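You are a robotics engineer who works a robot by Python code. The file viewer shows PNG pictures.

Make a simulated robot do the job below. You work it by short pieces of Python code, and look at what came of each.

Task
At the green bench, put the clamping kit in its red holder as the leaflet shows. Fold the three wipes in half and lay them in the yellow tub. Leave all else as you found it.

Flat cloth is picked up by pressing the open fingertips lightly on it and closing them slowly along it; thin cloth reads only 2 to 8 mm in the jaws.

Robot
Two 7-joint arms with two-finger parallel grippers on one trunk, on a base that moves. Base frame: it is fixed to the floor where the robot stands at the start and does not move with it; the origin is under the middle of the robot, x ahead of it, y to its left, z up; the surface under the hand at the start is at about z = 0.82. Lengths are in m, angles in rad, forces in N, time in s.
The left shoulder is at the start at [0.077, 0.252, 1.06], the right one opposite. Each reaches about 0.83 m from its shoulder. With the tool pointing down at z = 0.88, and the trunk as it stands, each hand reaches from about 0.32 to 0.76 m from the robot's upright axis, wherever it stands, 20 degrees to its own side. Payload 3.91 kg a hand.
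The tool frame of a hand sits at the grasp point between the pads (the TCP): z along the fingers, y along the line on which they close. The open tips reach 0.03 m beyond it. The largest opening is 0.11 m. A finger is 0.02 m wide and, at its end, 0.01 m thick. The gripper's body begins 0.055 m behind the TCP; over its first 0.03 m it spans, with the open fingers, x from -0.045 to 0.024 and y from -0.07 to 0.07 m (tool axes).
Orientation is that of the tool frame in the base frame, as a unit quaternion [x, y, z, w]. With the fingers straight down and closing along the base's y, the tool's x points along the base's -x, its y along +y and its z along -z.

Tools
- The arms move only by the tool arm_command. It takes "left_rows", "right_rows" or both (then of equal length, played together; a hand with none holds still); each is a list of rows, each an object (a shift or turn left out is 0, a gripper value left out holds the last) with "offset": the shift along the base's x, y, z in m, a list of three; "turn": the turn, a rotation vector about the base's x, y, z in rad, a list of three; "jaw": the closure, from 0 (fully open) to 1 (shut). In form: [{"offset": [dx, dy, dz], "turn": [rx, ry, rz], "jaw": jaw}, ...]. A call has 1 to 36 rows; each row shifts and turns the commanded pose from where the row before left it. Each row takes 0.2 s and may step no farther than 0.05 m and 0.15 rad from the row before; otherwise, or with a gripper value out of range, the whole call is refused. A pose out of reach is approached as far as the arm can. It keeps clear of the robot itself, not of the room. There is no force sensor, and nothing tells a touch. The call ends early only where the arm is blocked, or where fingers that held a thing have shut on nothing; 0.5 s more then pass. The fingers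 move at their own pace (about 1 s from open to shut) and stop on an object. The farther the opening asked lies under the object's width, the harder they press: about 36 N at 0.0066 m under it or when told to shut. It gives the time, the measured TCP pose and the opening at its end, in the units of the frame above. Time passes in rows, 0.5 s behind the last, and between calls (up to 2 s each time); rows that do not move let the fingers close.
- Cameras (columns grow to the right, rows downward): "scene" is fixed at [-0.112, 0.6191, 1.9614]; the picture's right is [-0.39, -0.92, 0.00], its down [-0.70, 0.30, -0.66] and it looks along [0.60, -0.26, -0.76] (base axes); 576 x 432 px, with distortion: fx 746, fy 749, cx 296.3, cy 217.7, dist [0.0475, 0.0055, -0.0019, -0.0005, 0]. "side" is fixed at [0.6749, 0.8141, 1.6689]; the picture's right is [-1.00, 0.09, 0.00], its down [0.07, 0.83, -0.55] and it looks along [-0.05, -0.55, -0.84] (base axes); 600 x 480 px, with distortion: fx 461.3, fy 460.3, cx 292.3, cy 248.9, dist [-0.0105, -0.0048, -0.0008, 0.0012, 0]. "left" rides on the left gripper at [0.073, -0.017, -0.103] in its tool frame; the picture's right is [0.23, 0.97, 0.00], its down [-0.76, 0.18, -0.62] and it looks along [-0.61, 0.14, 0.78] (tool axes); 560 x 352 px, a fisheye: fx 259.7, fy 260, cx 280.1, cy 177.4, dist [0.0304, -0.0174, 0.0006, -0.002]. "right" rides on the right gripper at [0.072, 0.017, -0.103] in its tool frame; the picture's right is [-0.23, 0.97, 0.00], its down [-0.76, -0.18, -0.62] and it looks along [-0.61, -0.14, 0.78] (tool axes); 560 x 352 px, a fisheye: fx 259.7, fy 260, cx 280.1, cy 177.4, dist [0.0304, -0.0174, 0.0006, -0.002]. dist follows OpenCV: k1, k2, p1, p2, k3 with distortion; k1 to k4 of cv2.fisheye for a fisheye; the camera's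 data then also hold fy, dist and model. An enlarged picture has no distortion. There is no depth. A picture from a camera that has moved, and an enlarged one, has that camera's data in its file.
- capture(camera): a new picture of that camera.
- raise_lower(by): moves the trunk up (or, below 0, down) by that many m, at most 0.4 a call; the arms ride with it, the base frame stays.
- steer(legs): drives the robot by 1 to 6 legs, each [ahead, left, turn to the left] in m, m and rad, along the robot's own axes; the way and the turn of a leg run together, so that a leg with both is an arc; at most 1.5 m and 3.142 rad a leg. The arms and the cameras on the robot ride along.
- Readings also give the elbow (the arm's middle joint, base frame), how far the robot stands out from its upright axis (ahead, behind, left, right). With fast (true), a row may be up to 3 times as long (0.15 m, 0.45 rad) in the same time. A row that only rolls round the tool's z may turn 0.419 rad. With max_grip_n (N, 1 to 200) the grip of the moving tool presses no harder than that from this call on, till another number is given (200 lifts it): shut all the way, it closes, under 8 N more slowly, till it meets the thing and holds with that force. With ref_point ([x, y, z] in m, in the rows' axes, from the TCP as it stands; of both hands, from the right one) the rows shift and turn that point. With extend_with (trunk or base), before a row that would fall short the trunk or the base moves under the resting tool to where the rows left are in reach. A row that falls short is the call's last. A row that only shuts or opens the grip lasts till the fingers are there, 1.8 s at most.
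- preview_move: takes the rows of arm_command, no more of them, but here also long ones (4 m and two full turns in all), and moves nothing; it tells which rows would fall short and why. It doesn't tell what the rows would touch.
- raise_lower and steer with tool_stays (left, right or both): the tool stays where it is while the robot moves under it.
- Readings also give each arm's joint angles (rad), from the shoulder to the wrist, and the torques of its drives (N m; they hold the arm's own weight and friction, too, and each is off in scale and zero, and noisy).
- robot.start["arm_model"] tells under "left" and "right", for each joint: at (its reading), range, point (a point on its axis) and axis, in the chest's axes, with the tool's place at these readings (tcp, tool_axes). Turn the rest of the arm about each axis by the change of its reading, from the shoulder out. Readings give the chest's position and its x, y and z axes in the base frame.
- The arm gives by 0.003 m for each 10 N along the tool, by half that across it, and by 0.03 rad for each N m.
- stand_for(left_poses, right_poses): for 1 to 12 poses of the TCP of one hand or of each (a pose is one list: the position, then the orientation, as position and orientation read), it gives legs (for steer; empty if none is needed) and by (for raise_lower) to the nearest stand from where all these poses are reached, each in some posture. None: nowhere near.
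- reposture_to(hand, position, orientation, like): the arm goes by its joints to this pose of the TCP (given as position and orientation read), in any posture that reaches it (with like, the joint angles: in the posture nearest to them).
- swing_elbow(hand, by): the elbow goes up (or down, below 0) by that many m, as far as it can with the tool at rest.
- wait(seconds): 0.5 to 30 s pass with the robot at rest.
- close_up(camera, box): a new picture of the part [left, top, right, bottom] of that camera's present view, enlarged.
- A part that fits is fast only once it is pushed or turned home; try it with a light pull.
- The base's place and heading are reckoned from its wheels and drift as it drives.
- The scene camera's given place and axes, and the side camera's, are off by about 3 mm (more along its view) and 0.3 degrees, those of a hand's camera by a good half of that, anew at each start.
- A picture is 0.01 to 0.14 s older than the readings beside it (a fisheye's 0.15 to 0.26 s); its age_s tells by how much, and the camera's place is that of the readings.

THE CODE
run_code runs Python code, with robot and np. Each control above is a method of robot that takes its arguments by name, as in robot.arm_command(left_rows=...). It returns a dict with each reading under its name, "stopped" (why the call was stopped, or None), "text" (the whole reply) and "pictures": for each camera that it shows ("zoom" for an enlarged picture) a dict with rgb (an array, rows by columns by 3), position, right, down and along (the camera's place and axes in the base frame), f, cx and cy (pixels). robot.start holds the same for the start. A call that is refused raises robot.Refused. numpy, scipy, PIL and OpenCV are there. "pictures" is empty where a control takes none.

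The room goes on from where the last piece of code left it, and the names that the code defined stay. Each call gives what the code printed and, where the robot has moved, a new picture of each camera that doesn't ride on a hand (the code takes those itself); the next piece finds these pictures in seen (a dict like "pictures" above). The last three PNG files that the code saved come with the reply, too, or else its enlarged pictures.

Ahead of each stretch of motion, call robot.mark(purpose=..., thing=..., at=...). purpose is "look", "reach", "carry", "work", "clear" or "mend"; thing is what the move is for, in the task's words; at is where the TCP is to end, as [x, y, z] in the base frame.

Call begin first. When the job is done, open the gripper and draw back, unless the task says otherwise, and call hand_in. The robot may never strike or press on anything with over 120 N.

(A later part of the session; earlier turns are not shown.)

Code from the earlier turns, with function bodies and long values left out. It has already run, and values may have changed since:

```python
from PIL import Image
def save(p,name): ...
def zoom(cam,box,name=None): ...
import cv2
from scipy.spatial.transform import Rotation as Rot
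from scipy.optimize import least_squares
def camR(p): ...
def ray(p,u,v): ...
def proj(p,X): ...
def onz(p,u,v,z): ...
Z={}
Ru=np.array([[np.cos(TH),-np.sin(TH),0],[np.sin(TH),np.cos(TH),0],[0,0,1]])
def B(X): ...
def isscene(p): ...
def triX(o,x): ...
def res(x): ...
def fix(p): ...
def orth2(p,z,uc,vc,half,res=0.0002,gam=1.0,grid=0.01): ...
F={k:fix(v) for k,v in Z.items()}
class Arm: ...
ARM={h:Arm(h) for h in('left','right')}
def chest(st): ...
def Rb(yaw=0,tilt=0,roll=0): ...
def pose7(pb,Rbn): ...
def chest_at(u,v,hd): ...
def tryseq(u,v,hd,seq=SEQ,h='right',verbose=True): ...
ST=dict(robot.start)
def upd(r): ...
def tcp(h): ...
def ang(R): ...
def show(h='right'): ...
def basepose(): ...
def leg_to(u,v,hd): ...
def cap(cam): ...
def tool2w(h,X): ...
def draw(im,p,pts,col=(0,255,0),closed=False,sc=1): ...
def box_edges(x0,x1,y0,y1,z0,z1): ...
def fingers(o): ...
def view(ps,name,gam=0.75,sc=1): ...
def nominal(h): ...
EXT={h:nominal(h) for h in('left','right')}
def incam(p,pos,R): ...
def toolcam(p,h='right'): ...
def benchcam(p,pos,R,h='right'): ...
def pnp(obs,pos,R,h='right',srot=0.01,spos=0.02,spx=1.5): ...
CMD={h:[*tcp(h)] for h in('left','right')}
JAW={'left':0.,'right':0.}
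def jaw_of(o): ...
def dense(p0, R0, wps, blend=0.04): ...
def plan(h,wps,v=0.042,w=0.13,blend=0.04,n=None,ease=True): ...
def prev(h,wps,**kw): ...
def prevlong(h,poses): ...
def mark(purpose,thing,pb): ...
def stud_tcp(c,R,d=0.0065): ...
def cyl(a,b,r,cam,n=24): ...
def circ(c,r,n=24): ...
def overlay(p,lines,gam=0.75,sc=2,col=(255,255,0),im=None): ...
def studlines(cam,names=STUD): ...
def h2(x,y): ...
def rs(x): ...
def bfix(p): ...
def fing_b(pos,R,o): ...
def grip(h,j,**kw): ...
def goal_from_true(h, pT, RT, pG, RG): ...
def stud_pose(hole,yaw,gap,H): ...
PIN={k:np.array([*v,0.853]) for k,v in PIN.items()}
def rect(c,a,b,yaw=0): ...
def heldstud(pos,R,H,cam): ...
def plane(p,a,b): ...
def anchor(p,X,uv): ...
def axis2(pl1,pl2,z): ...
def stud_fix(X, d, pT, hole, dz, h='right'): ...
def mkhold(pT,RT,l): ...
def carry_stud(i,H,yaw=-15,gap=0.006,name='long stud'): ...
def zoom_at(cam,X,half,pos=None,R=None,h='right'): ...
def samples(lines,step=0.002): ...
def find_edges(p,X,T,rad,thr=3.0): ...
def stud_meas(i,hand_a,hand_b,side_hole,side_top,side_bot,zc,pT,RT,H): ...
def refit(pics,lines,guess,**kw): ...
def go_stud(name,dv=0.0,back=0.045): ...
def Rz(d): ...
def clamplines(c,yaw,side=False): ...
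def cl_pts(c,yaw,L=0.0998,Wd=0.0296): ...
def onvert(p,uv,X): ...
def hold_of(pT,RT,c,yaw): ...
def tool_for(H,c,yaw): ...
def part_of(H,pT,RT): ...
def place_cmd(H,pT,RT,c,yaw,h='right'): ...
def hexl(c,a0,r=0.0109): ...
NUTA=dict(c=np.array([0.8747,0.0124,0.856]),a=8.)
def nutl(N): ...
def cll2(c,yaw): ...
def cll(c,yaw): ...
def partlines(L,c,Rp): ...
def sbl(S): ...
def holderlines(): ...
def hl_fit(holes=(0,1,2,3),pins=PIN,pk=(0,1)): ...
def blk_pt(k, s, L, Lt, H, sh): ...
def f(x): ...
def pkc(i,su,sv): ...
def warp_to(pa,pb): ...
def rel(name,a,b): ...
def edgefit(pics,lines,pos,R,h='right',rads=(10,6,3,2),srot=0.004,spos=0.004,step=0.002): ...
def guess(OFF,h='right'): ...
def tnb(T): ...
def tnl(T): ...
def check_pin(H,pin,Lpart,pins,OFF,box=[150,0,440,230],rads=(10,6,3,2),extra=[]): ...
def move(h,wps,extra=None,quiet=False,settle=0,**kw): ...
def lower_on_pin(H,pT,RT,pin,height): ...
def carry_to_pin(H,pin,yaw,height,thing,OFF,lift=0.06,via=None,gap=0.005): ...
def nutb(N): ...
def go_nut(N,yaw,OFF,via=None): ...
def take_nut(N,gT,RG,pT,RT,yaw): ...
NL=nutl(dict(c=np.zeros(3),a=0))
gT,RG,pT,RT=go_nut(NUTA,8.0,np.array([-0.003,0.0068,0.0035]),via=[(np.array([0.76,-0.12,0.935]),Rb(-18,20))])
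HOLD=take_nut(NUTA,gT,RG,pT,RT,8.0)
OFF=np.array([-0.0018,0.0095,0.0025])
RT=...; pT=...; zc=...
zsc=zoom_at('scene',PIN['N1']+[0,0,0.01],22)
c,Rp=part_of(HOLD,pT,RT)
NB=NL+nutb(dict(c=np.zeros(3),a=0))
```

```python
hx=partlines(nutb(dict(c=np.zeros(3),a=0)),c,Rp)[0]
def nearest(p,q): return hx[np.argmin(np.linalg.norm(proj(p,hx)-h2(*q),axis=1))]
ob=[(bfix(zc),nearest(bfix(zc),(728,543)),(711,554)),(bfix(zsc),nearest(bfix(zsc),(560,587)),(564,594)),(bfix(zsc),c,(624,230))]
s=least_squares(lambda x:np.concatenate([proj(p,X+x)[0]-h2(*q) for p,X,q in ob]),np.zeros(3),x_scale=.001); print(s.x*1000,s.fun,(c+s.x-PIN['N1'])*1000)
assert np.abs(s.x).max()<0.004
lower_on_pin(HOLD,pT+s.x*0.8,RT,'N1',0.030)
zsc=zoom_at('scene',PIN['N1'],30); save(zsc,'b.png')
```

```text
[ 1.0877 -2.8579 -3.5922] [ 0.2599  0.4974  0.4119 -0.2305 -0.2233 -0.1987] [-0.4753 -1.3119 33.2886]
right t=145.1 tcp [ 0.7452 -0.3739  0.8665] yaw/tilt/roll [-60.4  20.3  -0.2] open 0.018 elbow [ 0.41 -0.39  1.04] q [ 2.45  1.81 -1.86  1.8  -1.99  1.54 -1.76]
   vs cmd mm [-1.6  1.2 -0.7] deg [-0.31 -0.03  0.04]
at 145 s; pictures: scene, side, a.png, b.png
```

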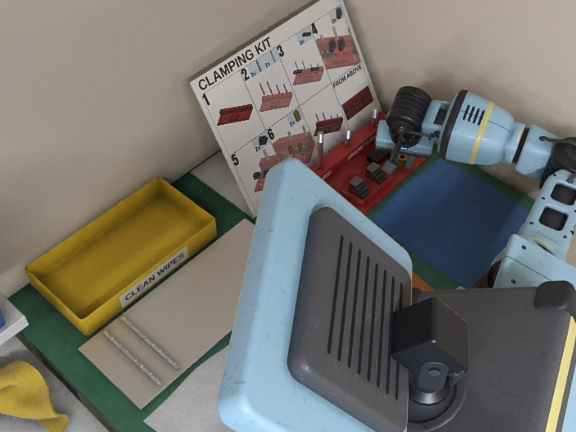

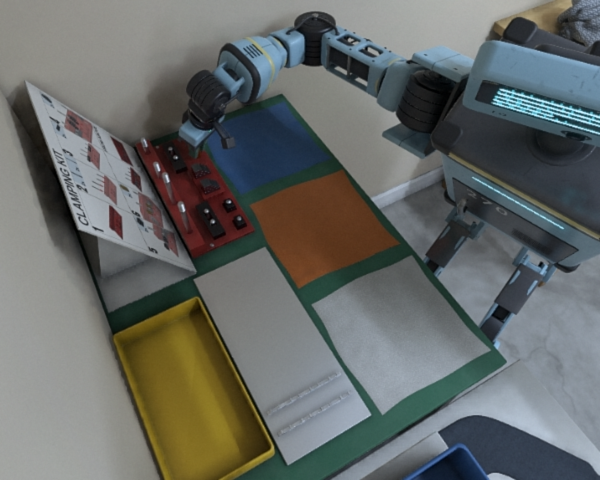

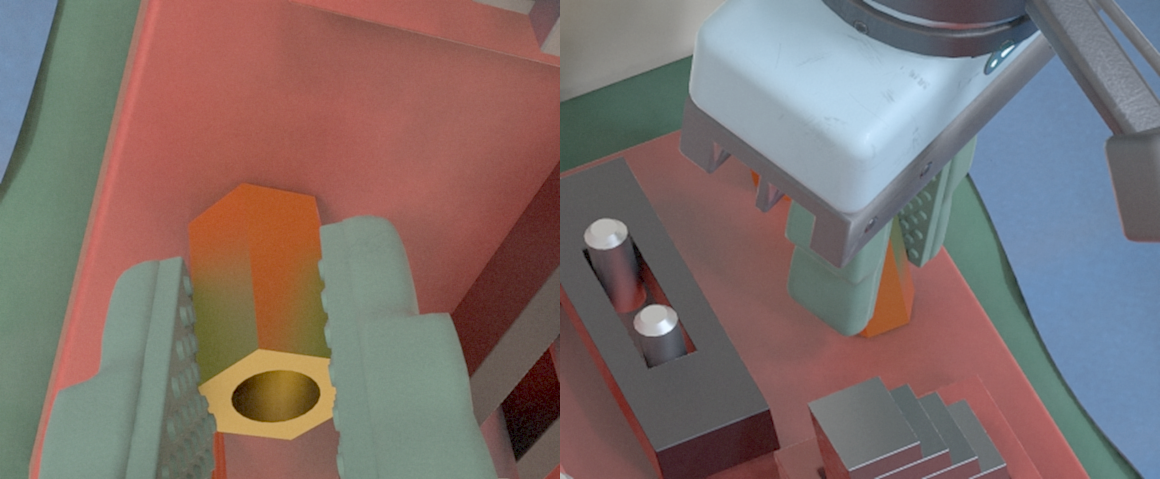

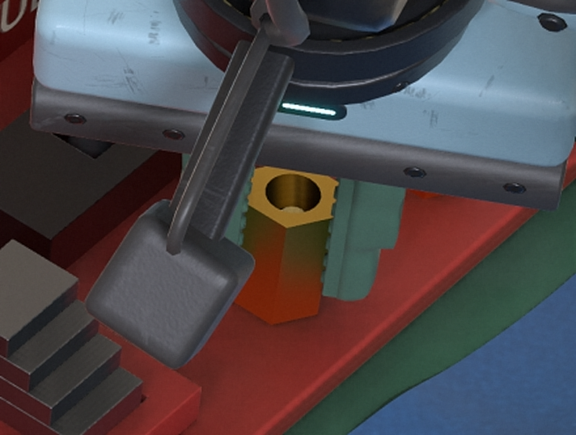

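```python
Z['si_cl']=zoom('side',[190,85,520,420]); 
CZ=0.823
def orthoB(p,z,u0,u1,v0,v1,res):
    U,V=np.meshgrid(np.arange(u1,u0,-res),np.arange(v1,v0,-res),indexing='ij')
    uv=proj(p,np.c_[U.ravel(),V.ravel(),np.full(U.size,z)]).astype(np.float32).reshape(U.shape+(2,))
    return cv2.remap(p['rgb'],uv[...,0],uv[...,1],cv2.INTER_CUBIC)
WP={}
ims=[]
for n,vc in(('gray',0.24),('orange',-0.047),('blue',-0.34)):
    p=bfix(zoom_at('side',[0.585,vc,CZ],105 if n=='gray' else 85)); im=orthoB(p,CZ,0.435,0.735,vc-0.15,vc+0.15,0.0005)[:600,:600]
    lab=cv2.cvtColor(cv2.GaussianBlur(im,(0,0),1.5),cv2.COLOR_RGB2LAB).astype(float)
    ref=lab[250:350,250:350].mean((0,1)); hsv=cv2.cvtColor(cv2.GaussianBlur(im,(0,0),1.5),cv2.COLOR_RGB2HSV)
    gref=np.median(lab[585:592,100:500].reshape(-1,3)*0+lab[300,8],axis=0)
    m=(np.linalg.norm((lab-ref)[...,1:],axis=2)<np.linalg.norm((lab-gref)[...,1:],axis=2)).astype(np.uint8)
    m=cv2.morphologyEx(m,cv2.MORPH_OPEN,np.ones((3,3))); k,lb=cv2.connectedComponents(m); m=(lb==lb[300,300]).astype(np.uint8)
    ct=max(cv2.findContours(m,cv2.RETR_EXTERNAL,cv2.CHAIN_APPROX_NONE)[0],key=len)[:,0,:]
    C=np.c_[0.735-ct[:,1]*0.0005,vc+0.15-ct[:,0]*0.0005]
    cor={nm:C[np.argmax(C@np.array(d))] for nm,d in dict(FL=(1,1),FR=(1,-1),NL=(-1,1),NR=(-1,-1)).items()}
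    WP[n]=dict(C=C,cor=cor); print(n,cor)
    im=im.copy(); cv2.polylines(im,[ct],True,(255,255,0),1); ims.append(im)
Image.fromarray(np.hstack(ims)).resize((1350,450),Image.LANCZOS).save('a.png')
print('wall',B(onz(F['si_h2'],362,2,0.8225)))
```

```text
gray {'FL': array([0.735, 0.39 ]), 'FR': array([0.735 , 0.0905]), 'NL': array([0.4565, 0.373 ]), 'NR': array([0.4555, 0.1235])}
orange {'FL': array([0.7125, 0.0755]), 'FR': array([ 0.7035, -0.173 ]), 'NL': array([0.462, 0.087]), 'NR': array([ 0.4525, -0.1615])}
blue {'FL': array([ 0.7085, -0.211 ]), 'FR': array([ 0.735 , -0.4895]), 'NL': array([ 0.457, -0.208]), 'NR': array([ 0.456, -0.457])}
wall [ 0.7133 -0.49    0.8225]
at 145 s; pictures: a.png
```

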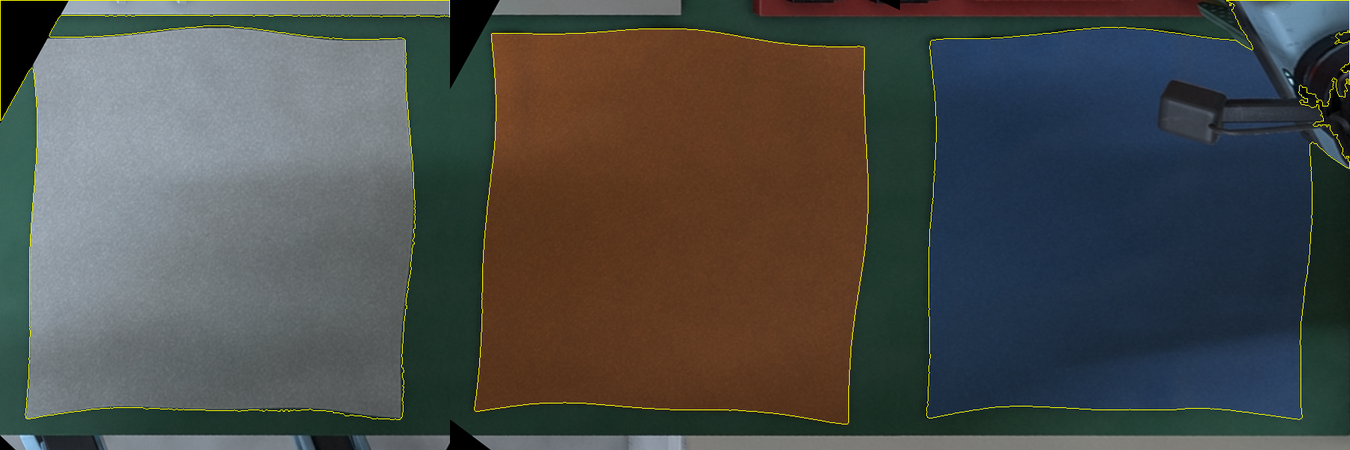

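```python
ZR=zoom('side',[400,110,600,360]); view([ZR],'a.png',0.6,2)
r=robot.close_up(camera='left',box=[0,0,200,200]); ZL=r['pictures']['zoom']; save(ZL,'b.png')
save(cap('left'),'c.png'); print(basepose(),ST['chest position'],ST['trunk travel left (down, up)'])
```

```text
(np.float64(0.1965362269548847), np.float64(0.15173500418274635), np.float64(18.984017896646808)) [0.159, 0.2605, 1.0709] [-0.323, 0.191]
at 145 s; pictures: a.png, b.png, c.png
```

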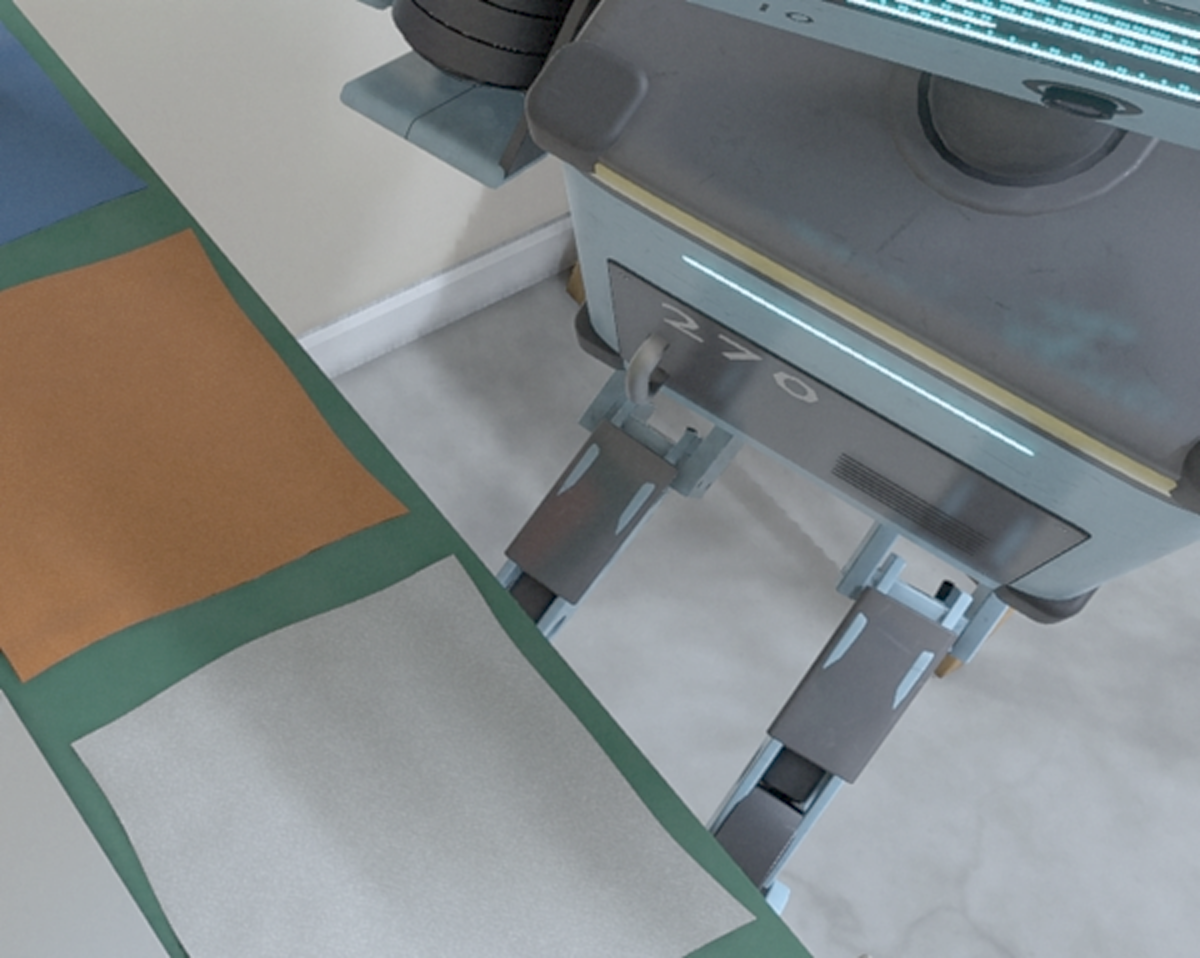

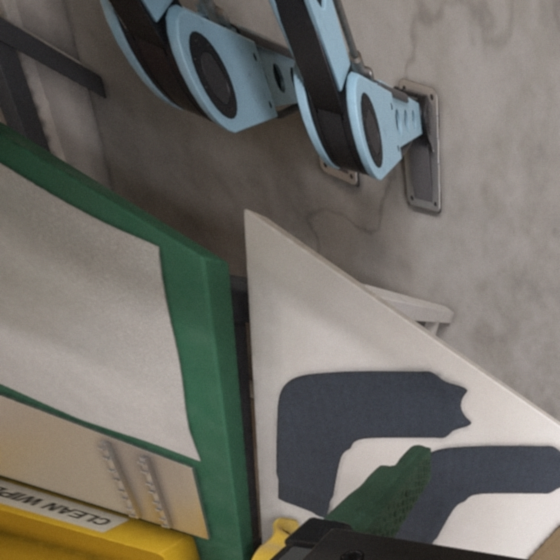

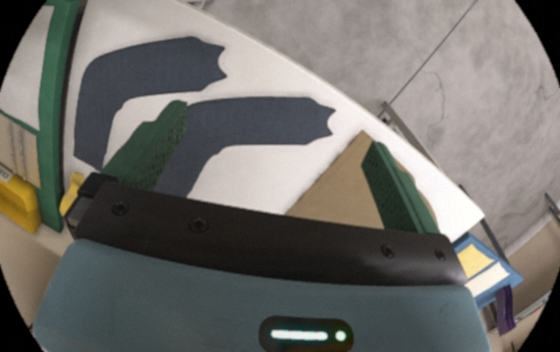

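```python
u0,v0,hd=basepose(); O=np.array([u0-0.003,v0+0.007,0]); Rh=Rz(hd); bz=bfix(ZR)
def sym(a,b,p=bz):
    f=lambda x:np.r_[proj(p,O+Rh@[x[0],-x[1],x[2]])[0]-h2(*a),proj(p,O+Rh@[x[0],x[1],x[2]])[0]-h2(*b)]
    s=least_squares(f,[0.1,0.15,0.9]); return s.x,np.round(s.fun,1)
print('chest bottom front',sym((580,345),(1050,622)))
print('panel top',sym((609,260),(1090,537)))
print('yellow strip',sym((596,170),(1173,487)))
print('thigh plate low',sym((540,580),(808,758)))
print('thigh plate top',sym((640,445),(908,608)))
pl=incam(ZL,B(ZL['position']),camR(ZL)@Ru)
print('toe',Rh.T@(onz(pl,425,211,0.01)-O))
for n,q in(('knee L',(372,135)),('knee R',(212,75))):
    o,d=ray(pl,*q); o=Rh.T@(o-O); d=Rh.T@d
    for y in ((0.13,0.16) if 'L' in n else (-0.06,-0.09)): print(n,o+d*(y-o[1])/d[1])
```

```text
chest bottom front (array([-0.0143,  0.1643,  0.7482]), array([ 0.6, -1. , -0.5,  0.9]))
panel top (array([0.1463, 0.1277, 0.9901]), array([ 0., -0., -0.,  0.]))
yellow strip (array([0.2312, 0.1263, 1.1194]), array([ 0.4, -0.8, -0.4,  0.7]))
thigh plate low (array([0.0393, 0.1083, 0.5684]), array([-0.,  0.,  0., -0.]))
thigh plate top (array([-0.0094,  0.0981,  0.6979]), array([ 0.2, -0.4, -0.2,  0.3]))
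toe [0.0954 0.1026 0.01  ]
knee L [0.0961 0.13   0.3894]
knee L [0.1146 0.16   0.4595]
knee R [ 0.1169 -0.06    0.4656]
knee R [ 0.1064 -0.09    0.4257]
at 145 s; pictures: none, as the robot has not moved
```

```python
fl=[zoom('left',[150,90,200,140]),zoom('left',[345,130,395,180])]; view(fl,'a.png',0.6)
for h in ('left','right'): CMD[h]=[*tcp(h)]
def plan2(wl,wr,**kw):
    kl=dict(kw); kr=dict(kw)
    for k in kw:
        if isinstance(kw[k],dict): kl[k]=kw[k]['left']; kr[k]=kw[k]['right']
    n=max(len(plan('left',wl,**kl)[0]),len(plan('right',wr,**kr)[0]),kw.get('n') or 0); kl['n']=kr['n']=n
    (a,ea),(b,eb)=plan('left',wl,**kl),plan('right',wr,**kr); return a,b,ea,eb
def prev2(wl,wr,**kw):
    a,b,_,_=plan2(wl,wr,**kw); t=robot.preview_move(left_rows=a[:36],right_rows=b[:36])['text']; print(len(a),'rows:',t); return 'every row' in t
def move2(wl,wr,settle=0,extra=None,**kw):
    a,b,ea,eb=plan2(wl,wr,**kw); z=[{'offset':[0.,0.,0.]}]*settle; a=a+z; b=b+z
    for i in range(0,len(a),36):
        r=upd(robot.arm_command(left_rows=a[i:i+36],right_rows=b[i:i+36],**(extra or {})))
        if r.get('stopped') or 'short' in r['text']:
            print(r['text'])
            for h in('left','right'): CMD[h]=[*tcp(h)]
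            raise RuntimeError('move ended early')
    for h,e in(('left',ea),('right',eb)):
        CMD[h]=[e[0],e[1]]; JAW[h]=e[2]; show(h); print('   vs cmd mm',np.round((tcp(h)[0]-e[0])*1000,1))
RP=Rz(-0.5)@Rb(-90); PO=0.044
OFFC={'left':np.array([-0.003,0.007,0.004]),'right':np.array([-0.004,0.007,0.004])}
PG={'left':np.array([0.5848,0.340,0.8535]),'right':np.array([0.5838,0.141,0.8535])}
pl_,pr_=[PG[h]-OFFC[h] for h in('left','right')]
JAW['right']=jaw_of(0.032)
wl=[(pl_+[-0.01,0.04,0.11],RP,jaw_of(PO)),(pl_+[0,0,0.02],RP)]
wr=[(CMD['right'][0]+[0,0,0.065],None),(pr_+[0.01,-0.03,0.09],RP,jaw_of(PO)),(pr_+[0,0,0.02],RP)]
prev2(wl,wr,blend=0.04); JAW['right']=1.0
```

```text
19 rows: left hand would fall short: row 16, 17, 18, 19 (row 16: joint 2 at its end (1 is at the shoulder); short by 0.035 m and 0.105 rad; another posture of the arm reaches the last pose; with extend_with the robot looks for a place from which the rows are in reach)
at 145 s; pictures: scene, side, a.png
```

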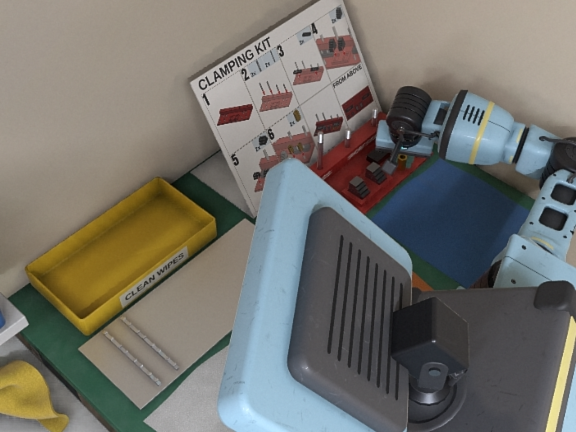

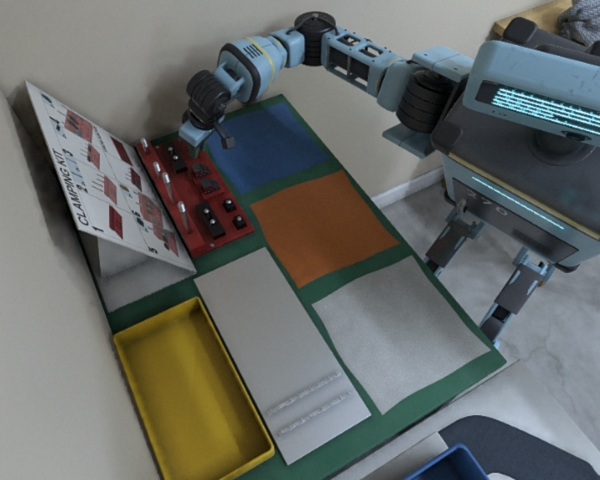

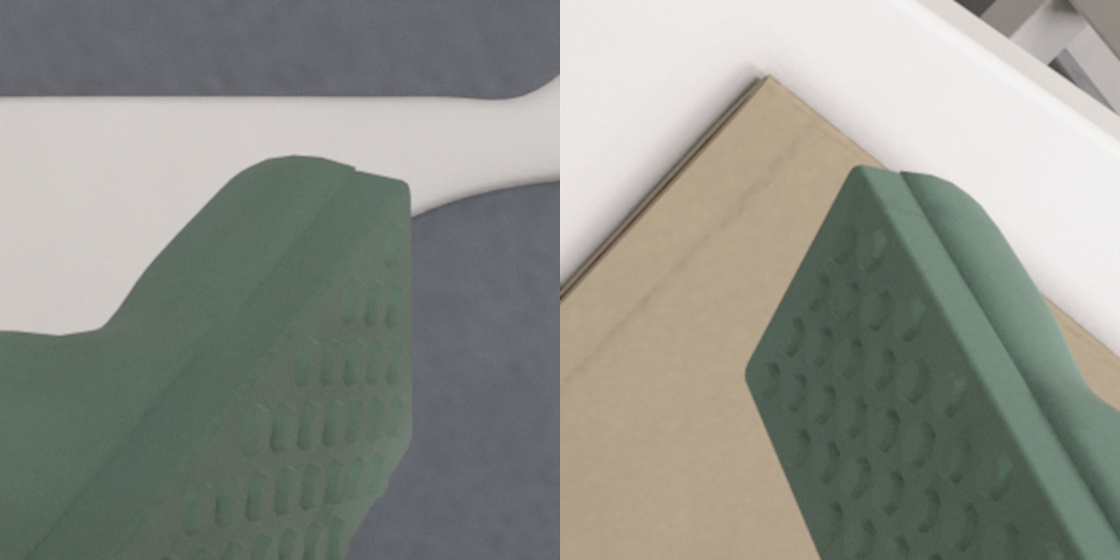

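```python
def rs(x):
    w=0.00962; dl=0.00078; r=[]; o1=0.1099/2
    for p,X,uv in [(fl[0],[w,-o1-dl,.03],(410,182)),(fl[0],[-w,-o1-dl,.03],(412,437)),(fl[1],[w,o1+dl,.03],(299,163)),(fl[1],[-w,o1+dl,.03],(184,374))]:
        r+=list((proj(incam(p,nominal('left')[0]+x[:3],nominal('left')[1]),X)[0]-uv)/1.5)
    return np.array(r)
s=least_squares(rs,[0,0,0],x_scale=.001); print(s.x*1000,s.fun); EXT['left']=(nominal('left')[0]+s.x,nominal('left')[1])
def chestB(): c,R=chest(ST); return B(c),Ru.T@R
def fkB(h,q,cb=None):
    c,Rc=cb or chestB(); p,R,pts,ax=ARM[h].fk(q,True); return Rc@p+c,Rc@R,pts@Rc.T+c
def ikB(h,p,R,seed,cb=None):
    c,Rc=cb or chestB(); return ARM[h].ik(Rc.T@(np.array(p)-c),Rc.T@R,seed,it=300)
def ik_elbow(h,p,R,seed,ez,cb=None):
    A=ARM[h]
    def f(q):
        pp,RR,pts=fkB(h,q,cb); return np.r_[(pp-p)*100,Rot.from_matrix(RR@R.T).as_rotvec()*30,(pts[3,2]-ez)*10]
    s=least_squares(f,np.clip(seed,A.rg[:,0]+.03,A.rg[:,1]-.03),bounds=(A.rg[:,0]+.02,A.rg[:,1]-.02)); return s.x,np.abs(s.fun).max()
tgt=pl_+[0,0.0,0.09]
q0=np.array(ST['left_joint angles'])
for seed in ([2.1,0.9,1.4,2.0,1.5,-1.6,1.0],[2.1,0.9,1.4,2.0,1.5,-1.6,-1.0],[2.1,0.9,-1.4,2.0,1.5,-1.6,0.0],[2.1,0.9,1.4,2.0,-1.5,1.6,0.0]):
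    q,e=ik_elbow('left',tgt,RP,seed,1.10); print(np.round(q,2),round(e,3),np.round(fkB('left',q)[2][3],2))
qL,e=ik_elbow('left',tgt,RP,[2.1,0.9,1.4,2.0,1.5,-1.6,-1.0],1.10)
for t in np.linspace(0,1,9):
    p,R,pts=fkB('left',q0+(qL-q0)*t); print(round(t,2),'tcp',np.round(p,2),'z',np.round(R[:,2],2),'elbow',np.round(pts[3],2),'wrist',np.round(pts[5],2))
```

```text
[-0.7173 -0.0788  0.185 ] [ 0.211  -0.5464 -0.4235  1.7784 -0.9789 -0.0652  1.2695 -1.2416]
[ 2.25  0.38 -1.49  1.92  1.72 -1.65 -0.36] 0.0 [0.46 0.61 1.1 ]
[ 2.25  0.38 -1.49  1.92  1.72 -1.65 -0.36] 0.0 [0.46 0.61 1.1 ]
[ 2.25  0.38 -1.49  1.92  1.72 -1.65 -0.36] 0.0 [0.46 0.61 1.1 ]
[ 2.25  0.38 -1.49  1.92 -1.42  1.65  2.78] 0.0 [0.46 0.61 1.1 ]
0.0 tcp [0.39 0.73 1.05] z [ 0.   -0.01 -1.  ] elbow [0.09 0.7  1.2 ] wrist [0.39 0.73 1.24]
0.12 tcp [0.39 0.73 1.01] z [ 0.07 -0.16 -0.98] elbow [0.08 0.73 1.13] wrist [0.38 0.76 1.19]
0.25 tcp [0.42 0.7  0.96] z [ 0.11 -0.3  -0.95] elbow [0.1  0.74 1.07] wrist [0.4  0.76 1.14]
0.38 tcp [0.47 0.66 0.93] z [ 0.11 -0.4  -0.91] elbow [0.15 0.75 1.02] wrist [0.45 0.74 1.11]
0.5 tcp [0.51 0.6  0.92] z [ 0.07 -0.46 -0.89] elbow [0.21 0.74 0.99] wrist [0.5  0.69 1.09]
0.62 tcp [0.55 0.53 0.92] z [ 0.01 -0.45 -0.89] elbow [0.28 0.73 0.99] wrist [0.55 0.61 1.09]
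0.75 tcp [0.58 0.45 0.93] z [-0.04 -0.37 -0.93] elbow [0.35 0.7  1.01] wrist [0.59 0.52 1.11]
0.88 tcp [0.59 0.39 0.94] z [-0.05 -0.21 -0.98] elbow [0.41 0.66 1.05] wrist [0.6  0.43 1.12]
1.0 tcp [0.59 0.33 0.94] z [-0. -0. -1.] elbow [0.46 0.61 1.1 ] wrist [0.59 0.33 1.13]
at 145 s; pictures: none, as the robot has not moved
```

```python
mark('clear','brass coupling nut',CMD['right'][0]+[0,0,0.06])
grip('right',jaw_of(0.032))
mark('reach','grey wipe',pr_)
wr=[(CMD['right'][0]+[0,0,0.065],None),(pr_+[0.01,-0.04,0.085],RP,jaw_of(PO)),(pr_+[0,0,0.03],RP)]
move('right',wr,blend=0.04)
mark('reach','grey wipe',pl_)
tgt=pl_+[0,0,0.085]; qL,e=ik_elbow('left',tgt,RP,qL,1.10); p7=pose7(tgt,RP)
r=upd(robot.reposture_to(hand='left',position=[float(x) for x in p7[:3]],orientation=[float(x) for x in p7[3:]],like=[float(x) for x in qL])); show('left'); show('right')
CMD['left']=[*tcp('left')]
```

```text
right t=146.1 tcp [ 0.7452 -0.3739  0.8665] yaw/tilt/roll [-60.4  20.3  -0.2] open 0.0322 elbow [ 0.41 -0.39  1.04] q [ 2.45  1.81 -1.86  1.8  -1.99  1.54 -1.76]
right t=150.0 tcp [0.5876 0.134  0.8786] yaw/tilt/roll [-90.8  -0.2   0.1] open 0.0441 elbow [ 0.66 -0.16  1.12] q [ 2.38  0.72 -1.8   2.34 -1.48  1.39  0.36]
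   vs cmd mm [-0.2 -0.  -0.9] deg [ 0.22 -0.13 -0.3 ]
left t=154.0 tcp [0.5877 0.3336 0.9343] yaw/tilt/roll [-90.5   0.1   0.2] open 0.1099 elbow [0.45 0.61 1.09] q [ 2.23  0.38 -1.48  1.93  1.7  -1.66 -0.36]
right t=154.0 tcp [0.5874 0.1337 0.8789] yaw/tilt/roll [-90.7  -0.2   0.1] open 0.0441 elbow [ 0.66 -0.16  1.12] q [ 2.38  0.72 -1.8   2.34 -1.48  1.39  0.36]
at 154 s; pictures: scene, side
```

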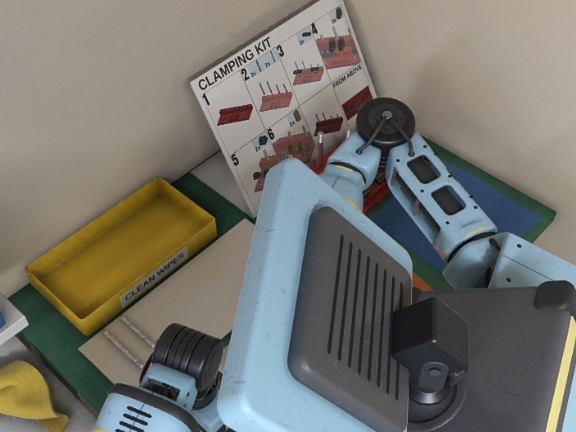

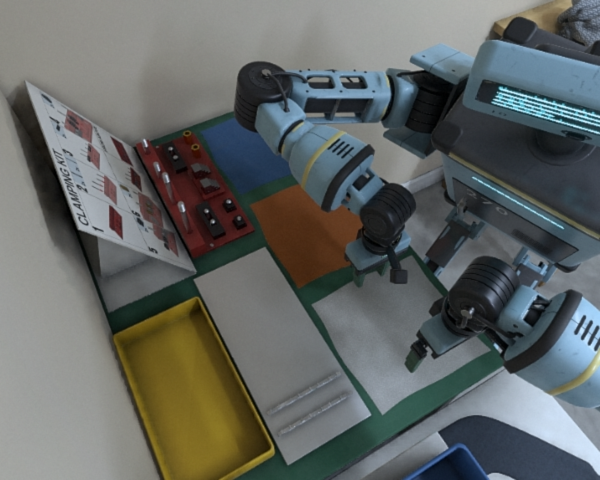

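```python
upd(robot.wait(seconds=0.5))
zoom('side',[125,110,270,270],'c.png')
p=bfix(Z['si_cl']) if False else None
GR=np.array([[0.7098,0.3698],[0.7085,0.1200],[0.4555,0.1235],[0.4565,0.373]])
def cloth_line(n):
    C=WP[n]['C']; return np.c_[C,np.full(len(C),CZ)]
Cg=cloth_line('gray'); Cg=Cg[(Cg[:,0]<0.722)&(Cg[:,1]<0.3745)&(Cg[:,1]>0.11)]
def segs(C,k=8):
    C=C[::k]; return [C[i:i+2] for i in range(len(C)-1) if np.linalg.norm(C[i+1]-C[i])<0.012]
LG=segs(Cg); TRUE={}
ims=[]
for h in('left','right'):
    c=cap(h)
    pT,RT=edgefit([c],LG,*guess(OFFC[h],h),h=h,rads=(10,6,3,2),srot=0.004,spos=0.004,step=0.004); TRUE[h]=(pT,RT)
    print(h,pT,ang(RT),'OFF',pT-tcp(h)[0]); ims.append(overlay(benchcam(c,pT,RT,h),LG))
Image.fromarray(ims[0]).save('a.png'); Image.fromarray(ims[1]).save('b.png')
```

```text
edgefit d [ 3.39 -2.34  2.77] rot [-0.08 -0.1  -0.23] n 159 inl 131 med 0.21
left [0.5882 0.3383 0.9411] [-90.1   0.2   0.3] OFF [0.0004 0.0047 0.0068]
edgefit d [ 0.98 -3.58  1.76] rot [-0.09  0.13  0.11] n 116 inl 113 med 0.25
right [0.5844 0.1371 0.8846] [-90.   -0.1   0. ] OFF [-0.003   0.0034  0.0058]
at 154 s; pictures: scene, side, c.png, a.png, b.png
```

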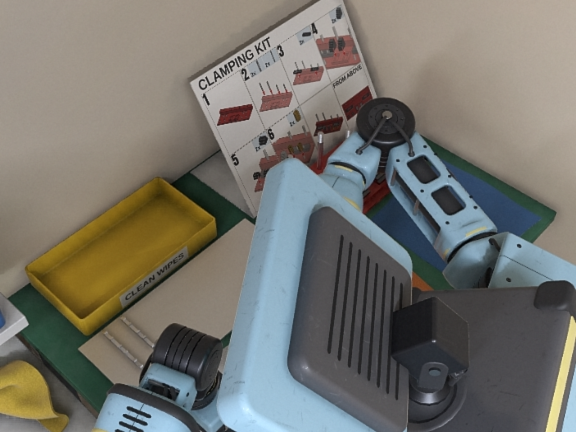

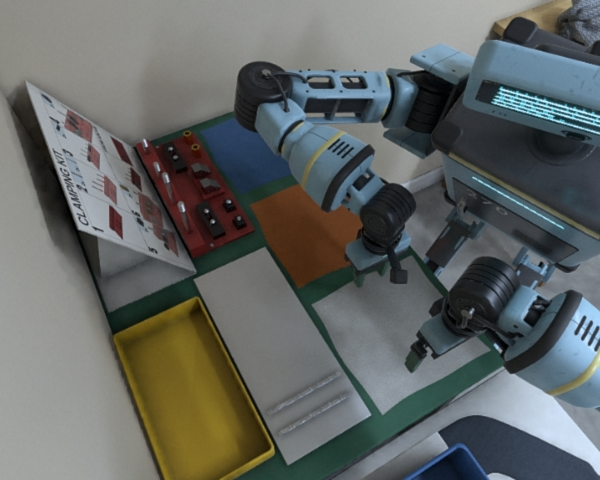

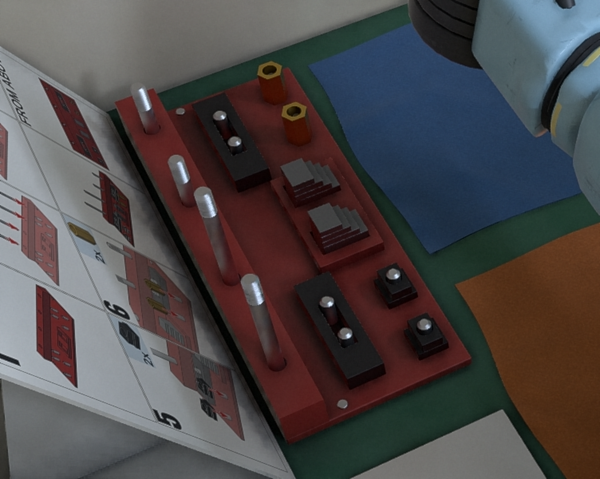

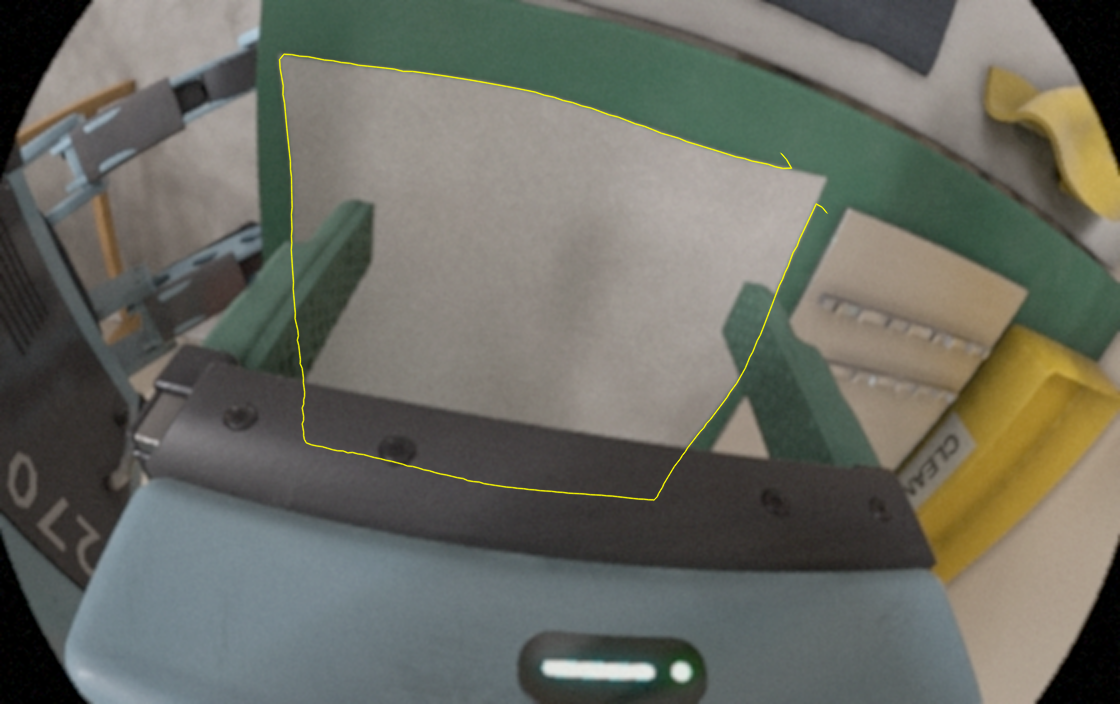

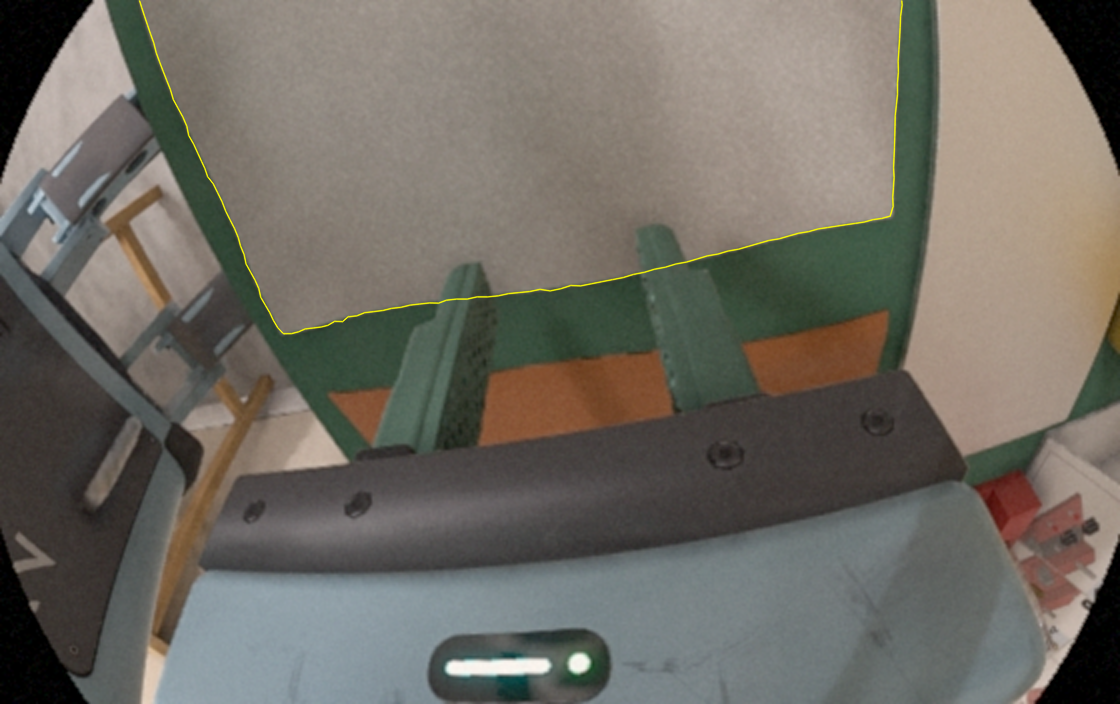

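```python
import inspect
print(PG, CMD, JAW)
show('left'); show('right')
ps=[cap('side'),cap('left'),cap('right')]
view([ps[0]],'a.png',1.0,2); view(ps[1:],'b.png',0.8,1.5)
```

```text
{'left': array([0.5848, 0.34  , 0.8535]), 'right': array([0.5838, 0.141 , 0.8535])} {'left': [array([0.5877, 0.3336, 0.9343]), array([[ 0.0096,  0.9999,  0.0038],
       [ 1.    , -0.0096, -0.0023],
       [-0.0023,  0.0039, -1.    ]])], 'right': [array([0.5878, 0.134 , 0.8795]), array([[ 0.0087,  1.    ,  0.    ],
       [ 1.    , -0.0087,  0.    ],
       [ 0.    ,  0.    , -1.    ]])]} {'left': 0.0, 'right': 0.6000000000000001}
left t=154.5 tcp [0.5878 0.3337 0.9343] yaw/tilt/roll [-90.4   0.1   0.2] open 0.1099 elbow [0.45 0.61 1.09] q [ 2.23  0.38 -1.48  1.93  1.7  -1.66 -0.36]
right t=154.5 tcp [0.5874 0.1337 0.8788] yaw/tilt/roll [-90.7  -0.2   0.1] open 0.0441 elbow [ 0.66 -0.16  1.12] q [ 2.38  0.72 -1.8   2.34 -1.48  1.39  0.36]
at 154 s; pictures: a.png, b.png
```

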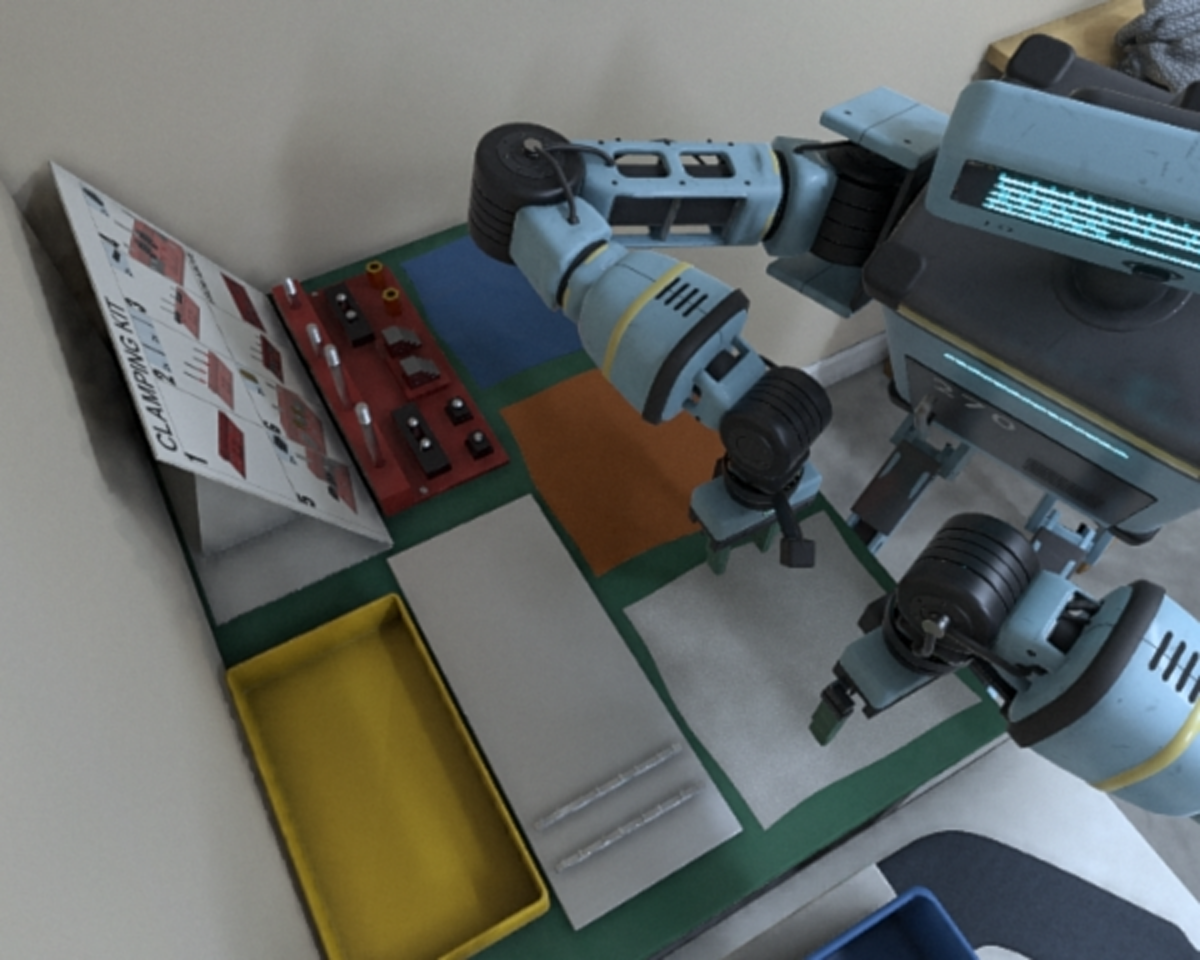

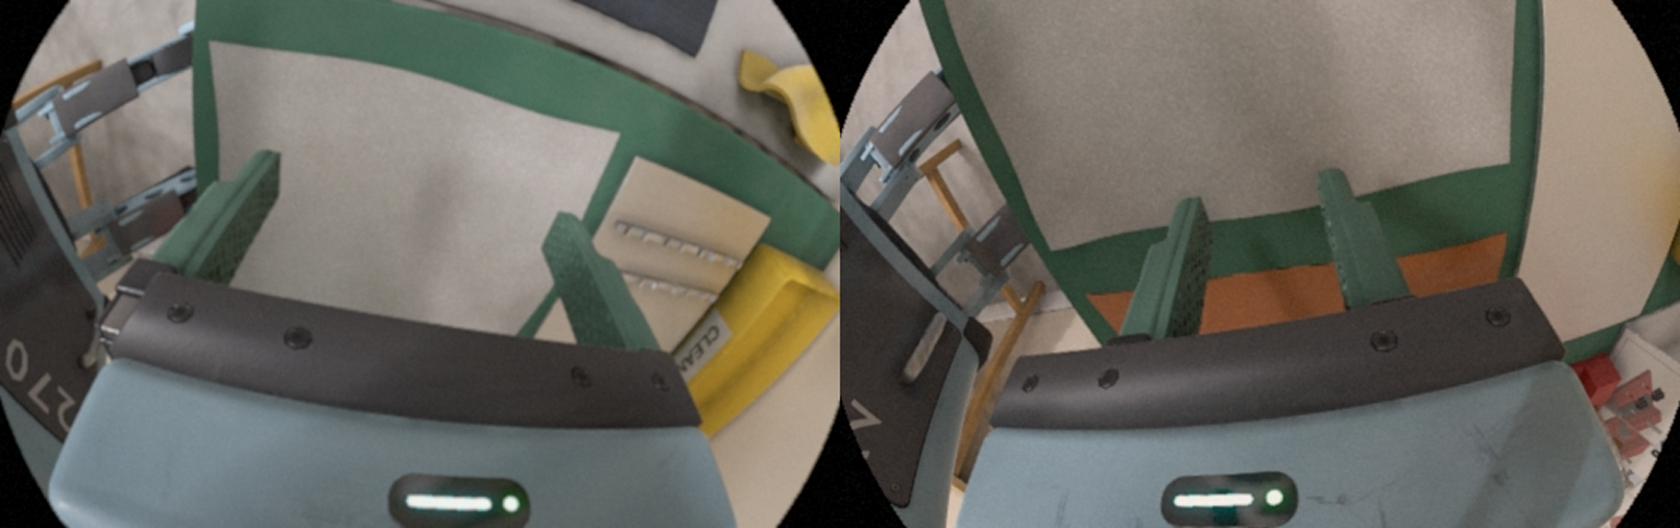

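```python
print(OFF if isinstance(OFF,dict) else None, TRUE)
OF={'left':np.array([0.0004,0.0047,0.0068]),'right':np.array([-0.003,0.0034,0.0058])}
mark('reach','grey wipe',PG['left'])
tl=PG['left']-OF['left']; tr=PG['right']-OF['right']
wl=[(tl+[0,0,0.02],RP,jaw_of(0.044)),(tl+[0,0,0.0],RP)]
wr=[(tr+[0,0,0.015],RP),(tr+[0,0,0.0],RP)]
if prev2(wl,wr,v=0.018):
    move2(wl,wr,v=0.018,settle=1)
print(ST.keys())
ps=[cap('left'),cap('right')]; view(ps,'b.png',0.8,1.5)
```

```text
None {'left': (array([0.5882, 0.3383, 0.9411]), array([[ 0.0011,  1.    ,  0.0056],
       [ 1.    , -0.0011, -0.0036],
       [-0.0036,  0.0056, -1.    ]])), 'right': (array([0.5844, 0.1371, 0.8846]), array([[ 0.0009,  1.    ,  0.    ],
       [ 1.    , -0.0009,  0.0023],
       [ 0.0023,  0.    , -1.    ]]))}
7 rows: every row is in reach
left t=156.2 tcp [0.5847 0.3354 0.8489] yaw/tilt/roll [-90.4  -0.2  -0.1] open 0.0438 elbow [0.46 0.61 1.04] q [ 2.08  0.39 -1.58  1.96  1.52 -1.56 -0.35]
   vs cmd mm [0.3 0.1 2.2]
right t=156.2 tcp [0.5866 0.1374 0.8493] yaw/tilt/roll [-90.7  -0.2   0.1] open 0.0441 elbow [ 0.67 -0.15  1.1 ] q [ 2.32  0.7  -1.84  2.33 -1.58  1.36  0.38]
   vs cmd mm [-0.2 -0.2  1.6]
dict_keys(['stopped', 'text', 't', 'left_position', 'left_orientation', 'left_opening', 'left_joint angles', 'left_joint torques', 'left_elbow', 'right_position', 'right_orientation', 'right_opening', 'right_joint angles', 'right_joint torques', 'right_elbow', 'trunk travel left (down, up)', 'robot x, y, heading', 'stands out', 'chest position', 'chest axes', 'pictures', 'arm_model', "right joints allow a turn about the tool's z of", "left joints allow a turn about the tool's z of"])
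at 156 s; pictures: scene, side, b.png
```

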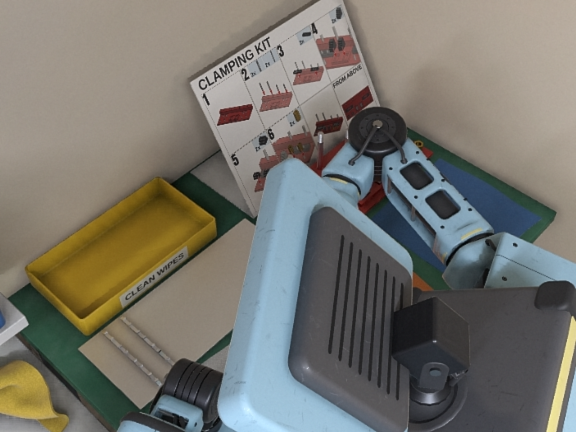

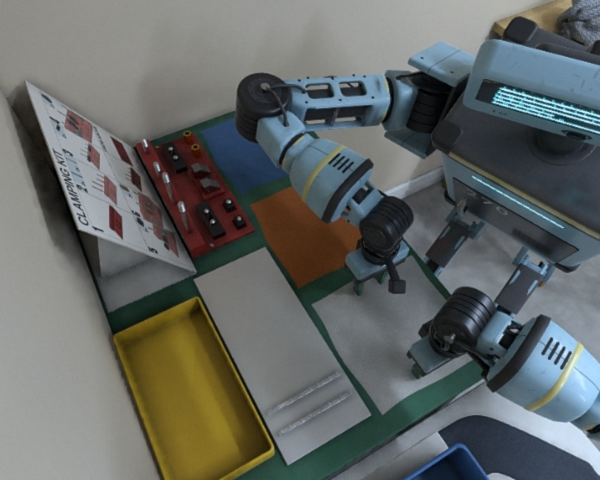

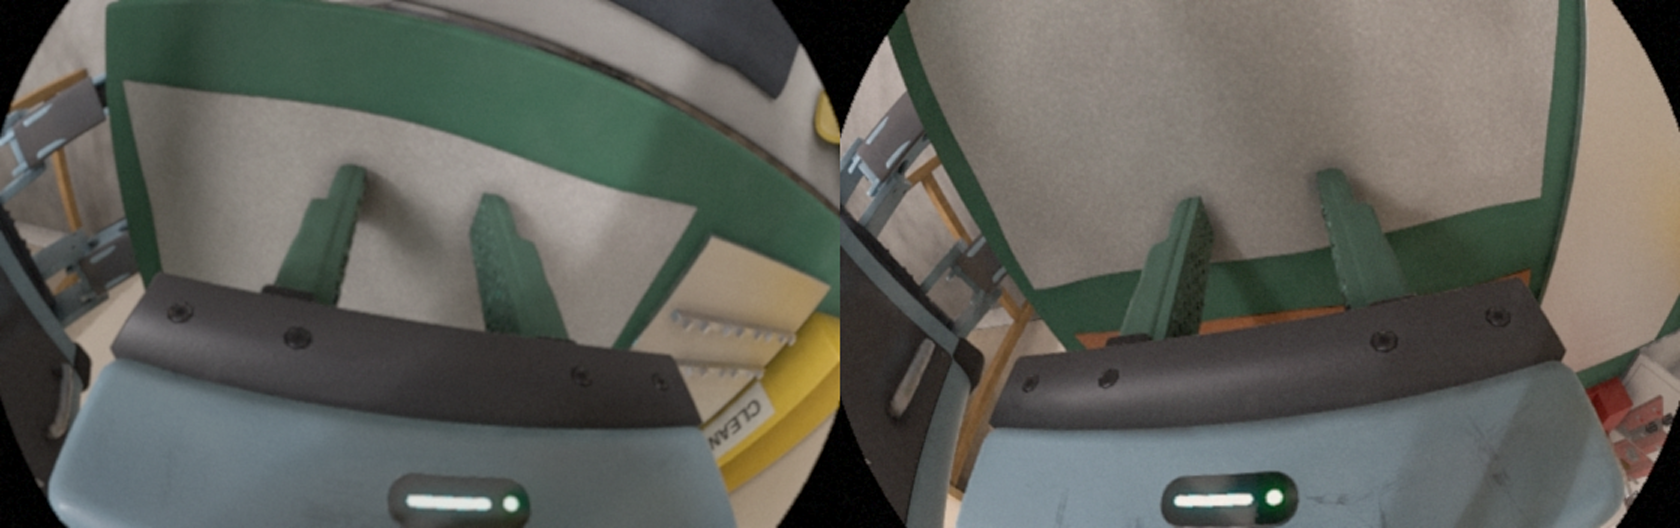

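```python
def pinch(o0=0.044,o1=0.014,step=0.00333):
    os_=np.arange(o0-step,o1-1e-4,-step)
    rows=[{'offset':[0.,0.,0.],'jaw':jaw_of(o)} for o in os_]+[{'offset':[0.,0.,0.],'jaw':1.0}]+[{'offset':[0.,0.,0.]}]*2
    r=upd(robot.arm_command(left_rows=rows,right_rows=rows))
    for h in('left','right'): JAW[h]=1.0; show(h); print('   vs cmd mm',np.round((tcp(h)[0]-CMD[h][0])*1000,1))
    return r
mark('work','grey wipe',PG['left'])
r=pinch()
ps=[cap('left'),cap('right')]; view(ps,'b.png',0.8,1.5)
z=zoom_at('side',np.array([0.585,0.245,0.83]),130); view([z],'a.png',0.9,1.5)
```

```text
left t=165.4 tcp [0.5841 0.3351 0.8489] yaw/tilt/roll [-90.5  -0.2   0.1] open 0.002 elbow [0.46 0.61 1.05] q [ 2.09  0.39 -1.6   1.96  1.52 -1.55 -0.35]
   vs cmd mm [-0.3 -0.2  2.2]
right t=165.4 tcp [0.5859 0.1377 0.8493] yaw/tilt/roll [-91.  -0.   0.] open 0.0046 elbow [ 0.67 -0.15  1.1 ] q [ 2.31  0.7  -1.84  2.33 -1.58  1.36  0.39]
   vs cmd mm [-0.9  0.1  1.6]
at 165 s; pictures: scene, side, b.png, a.png
```

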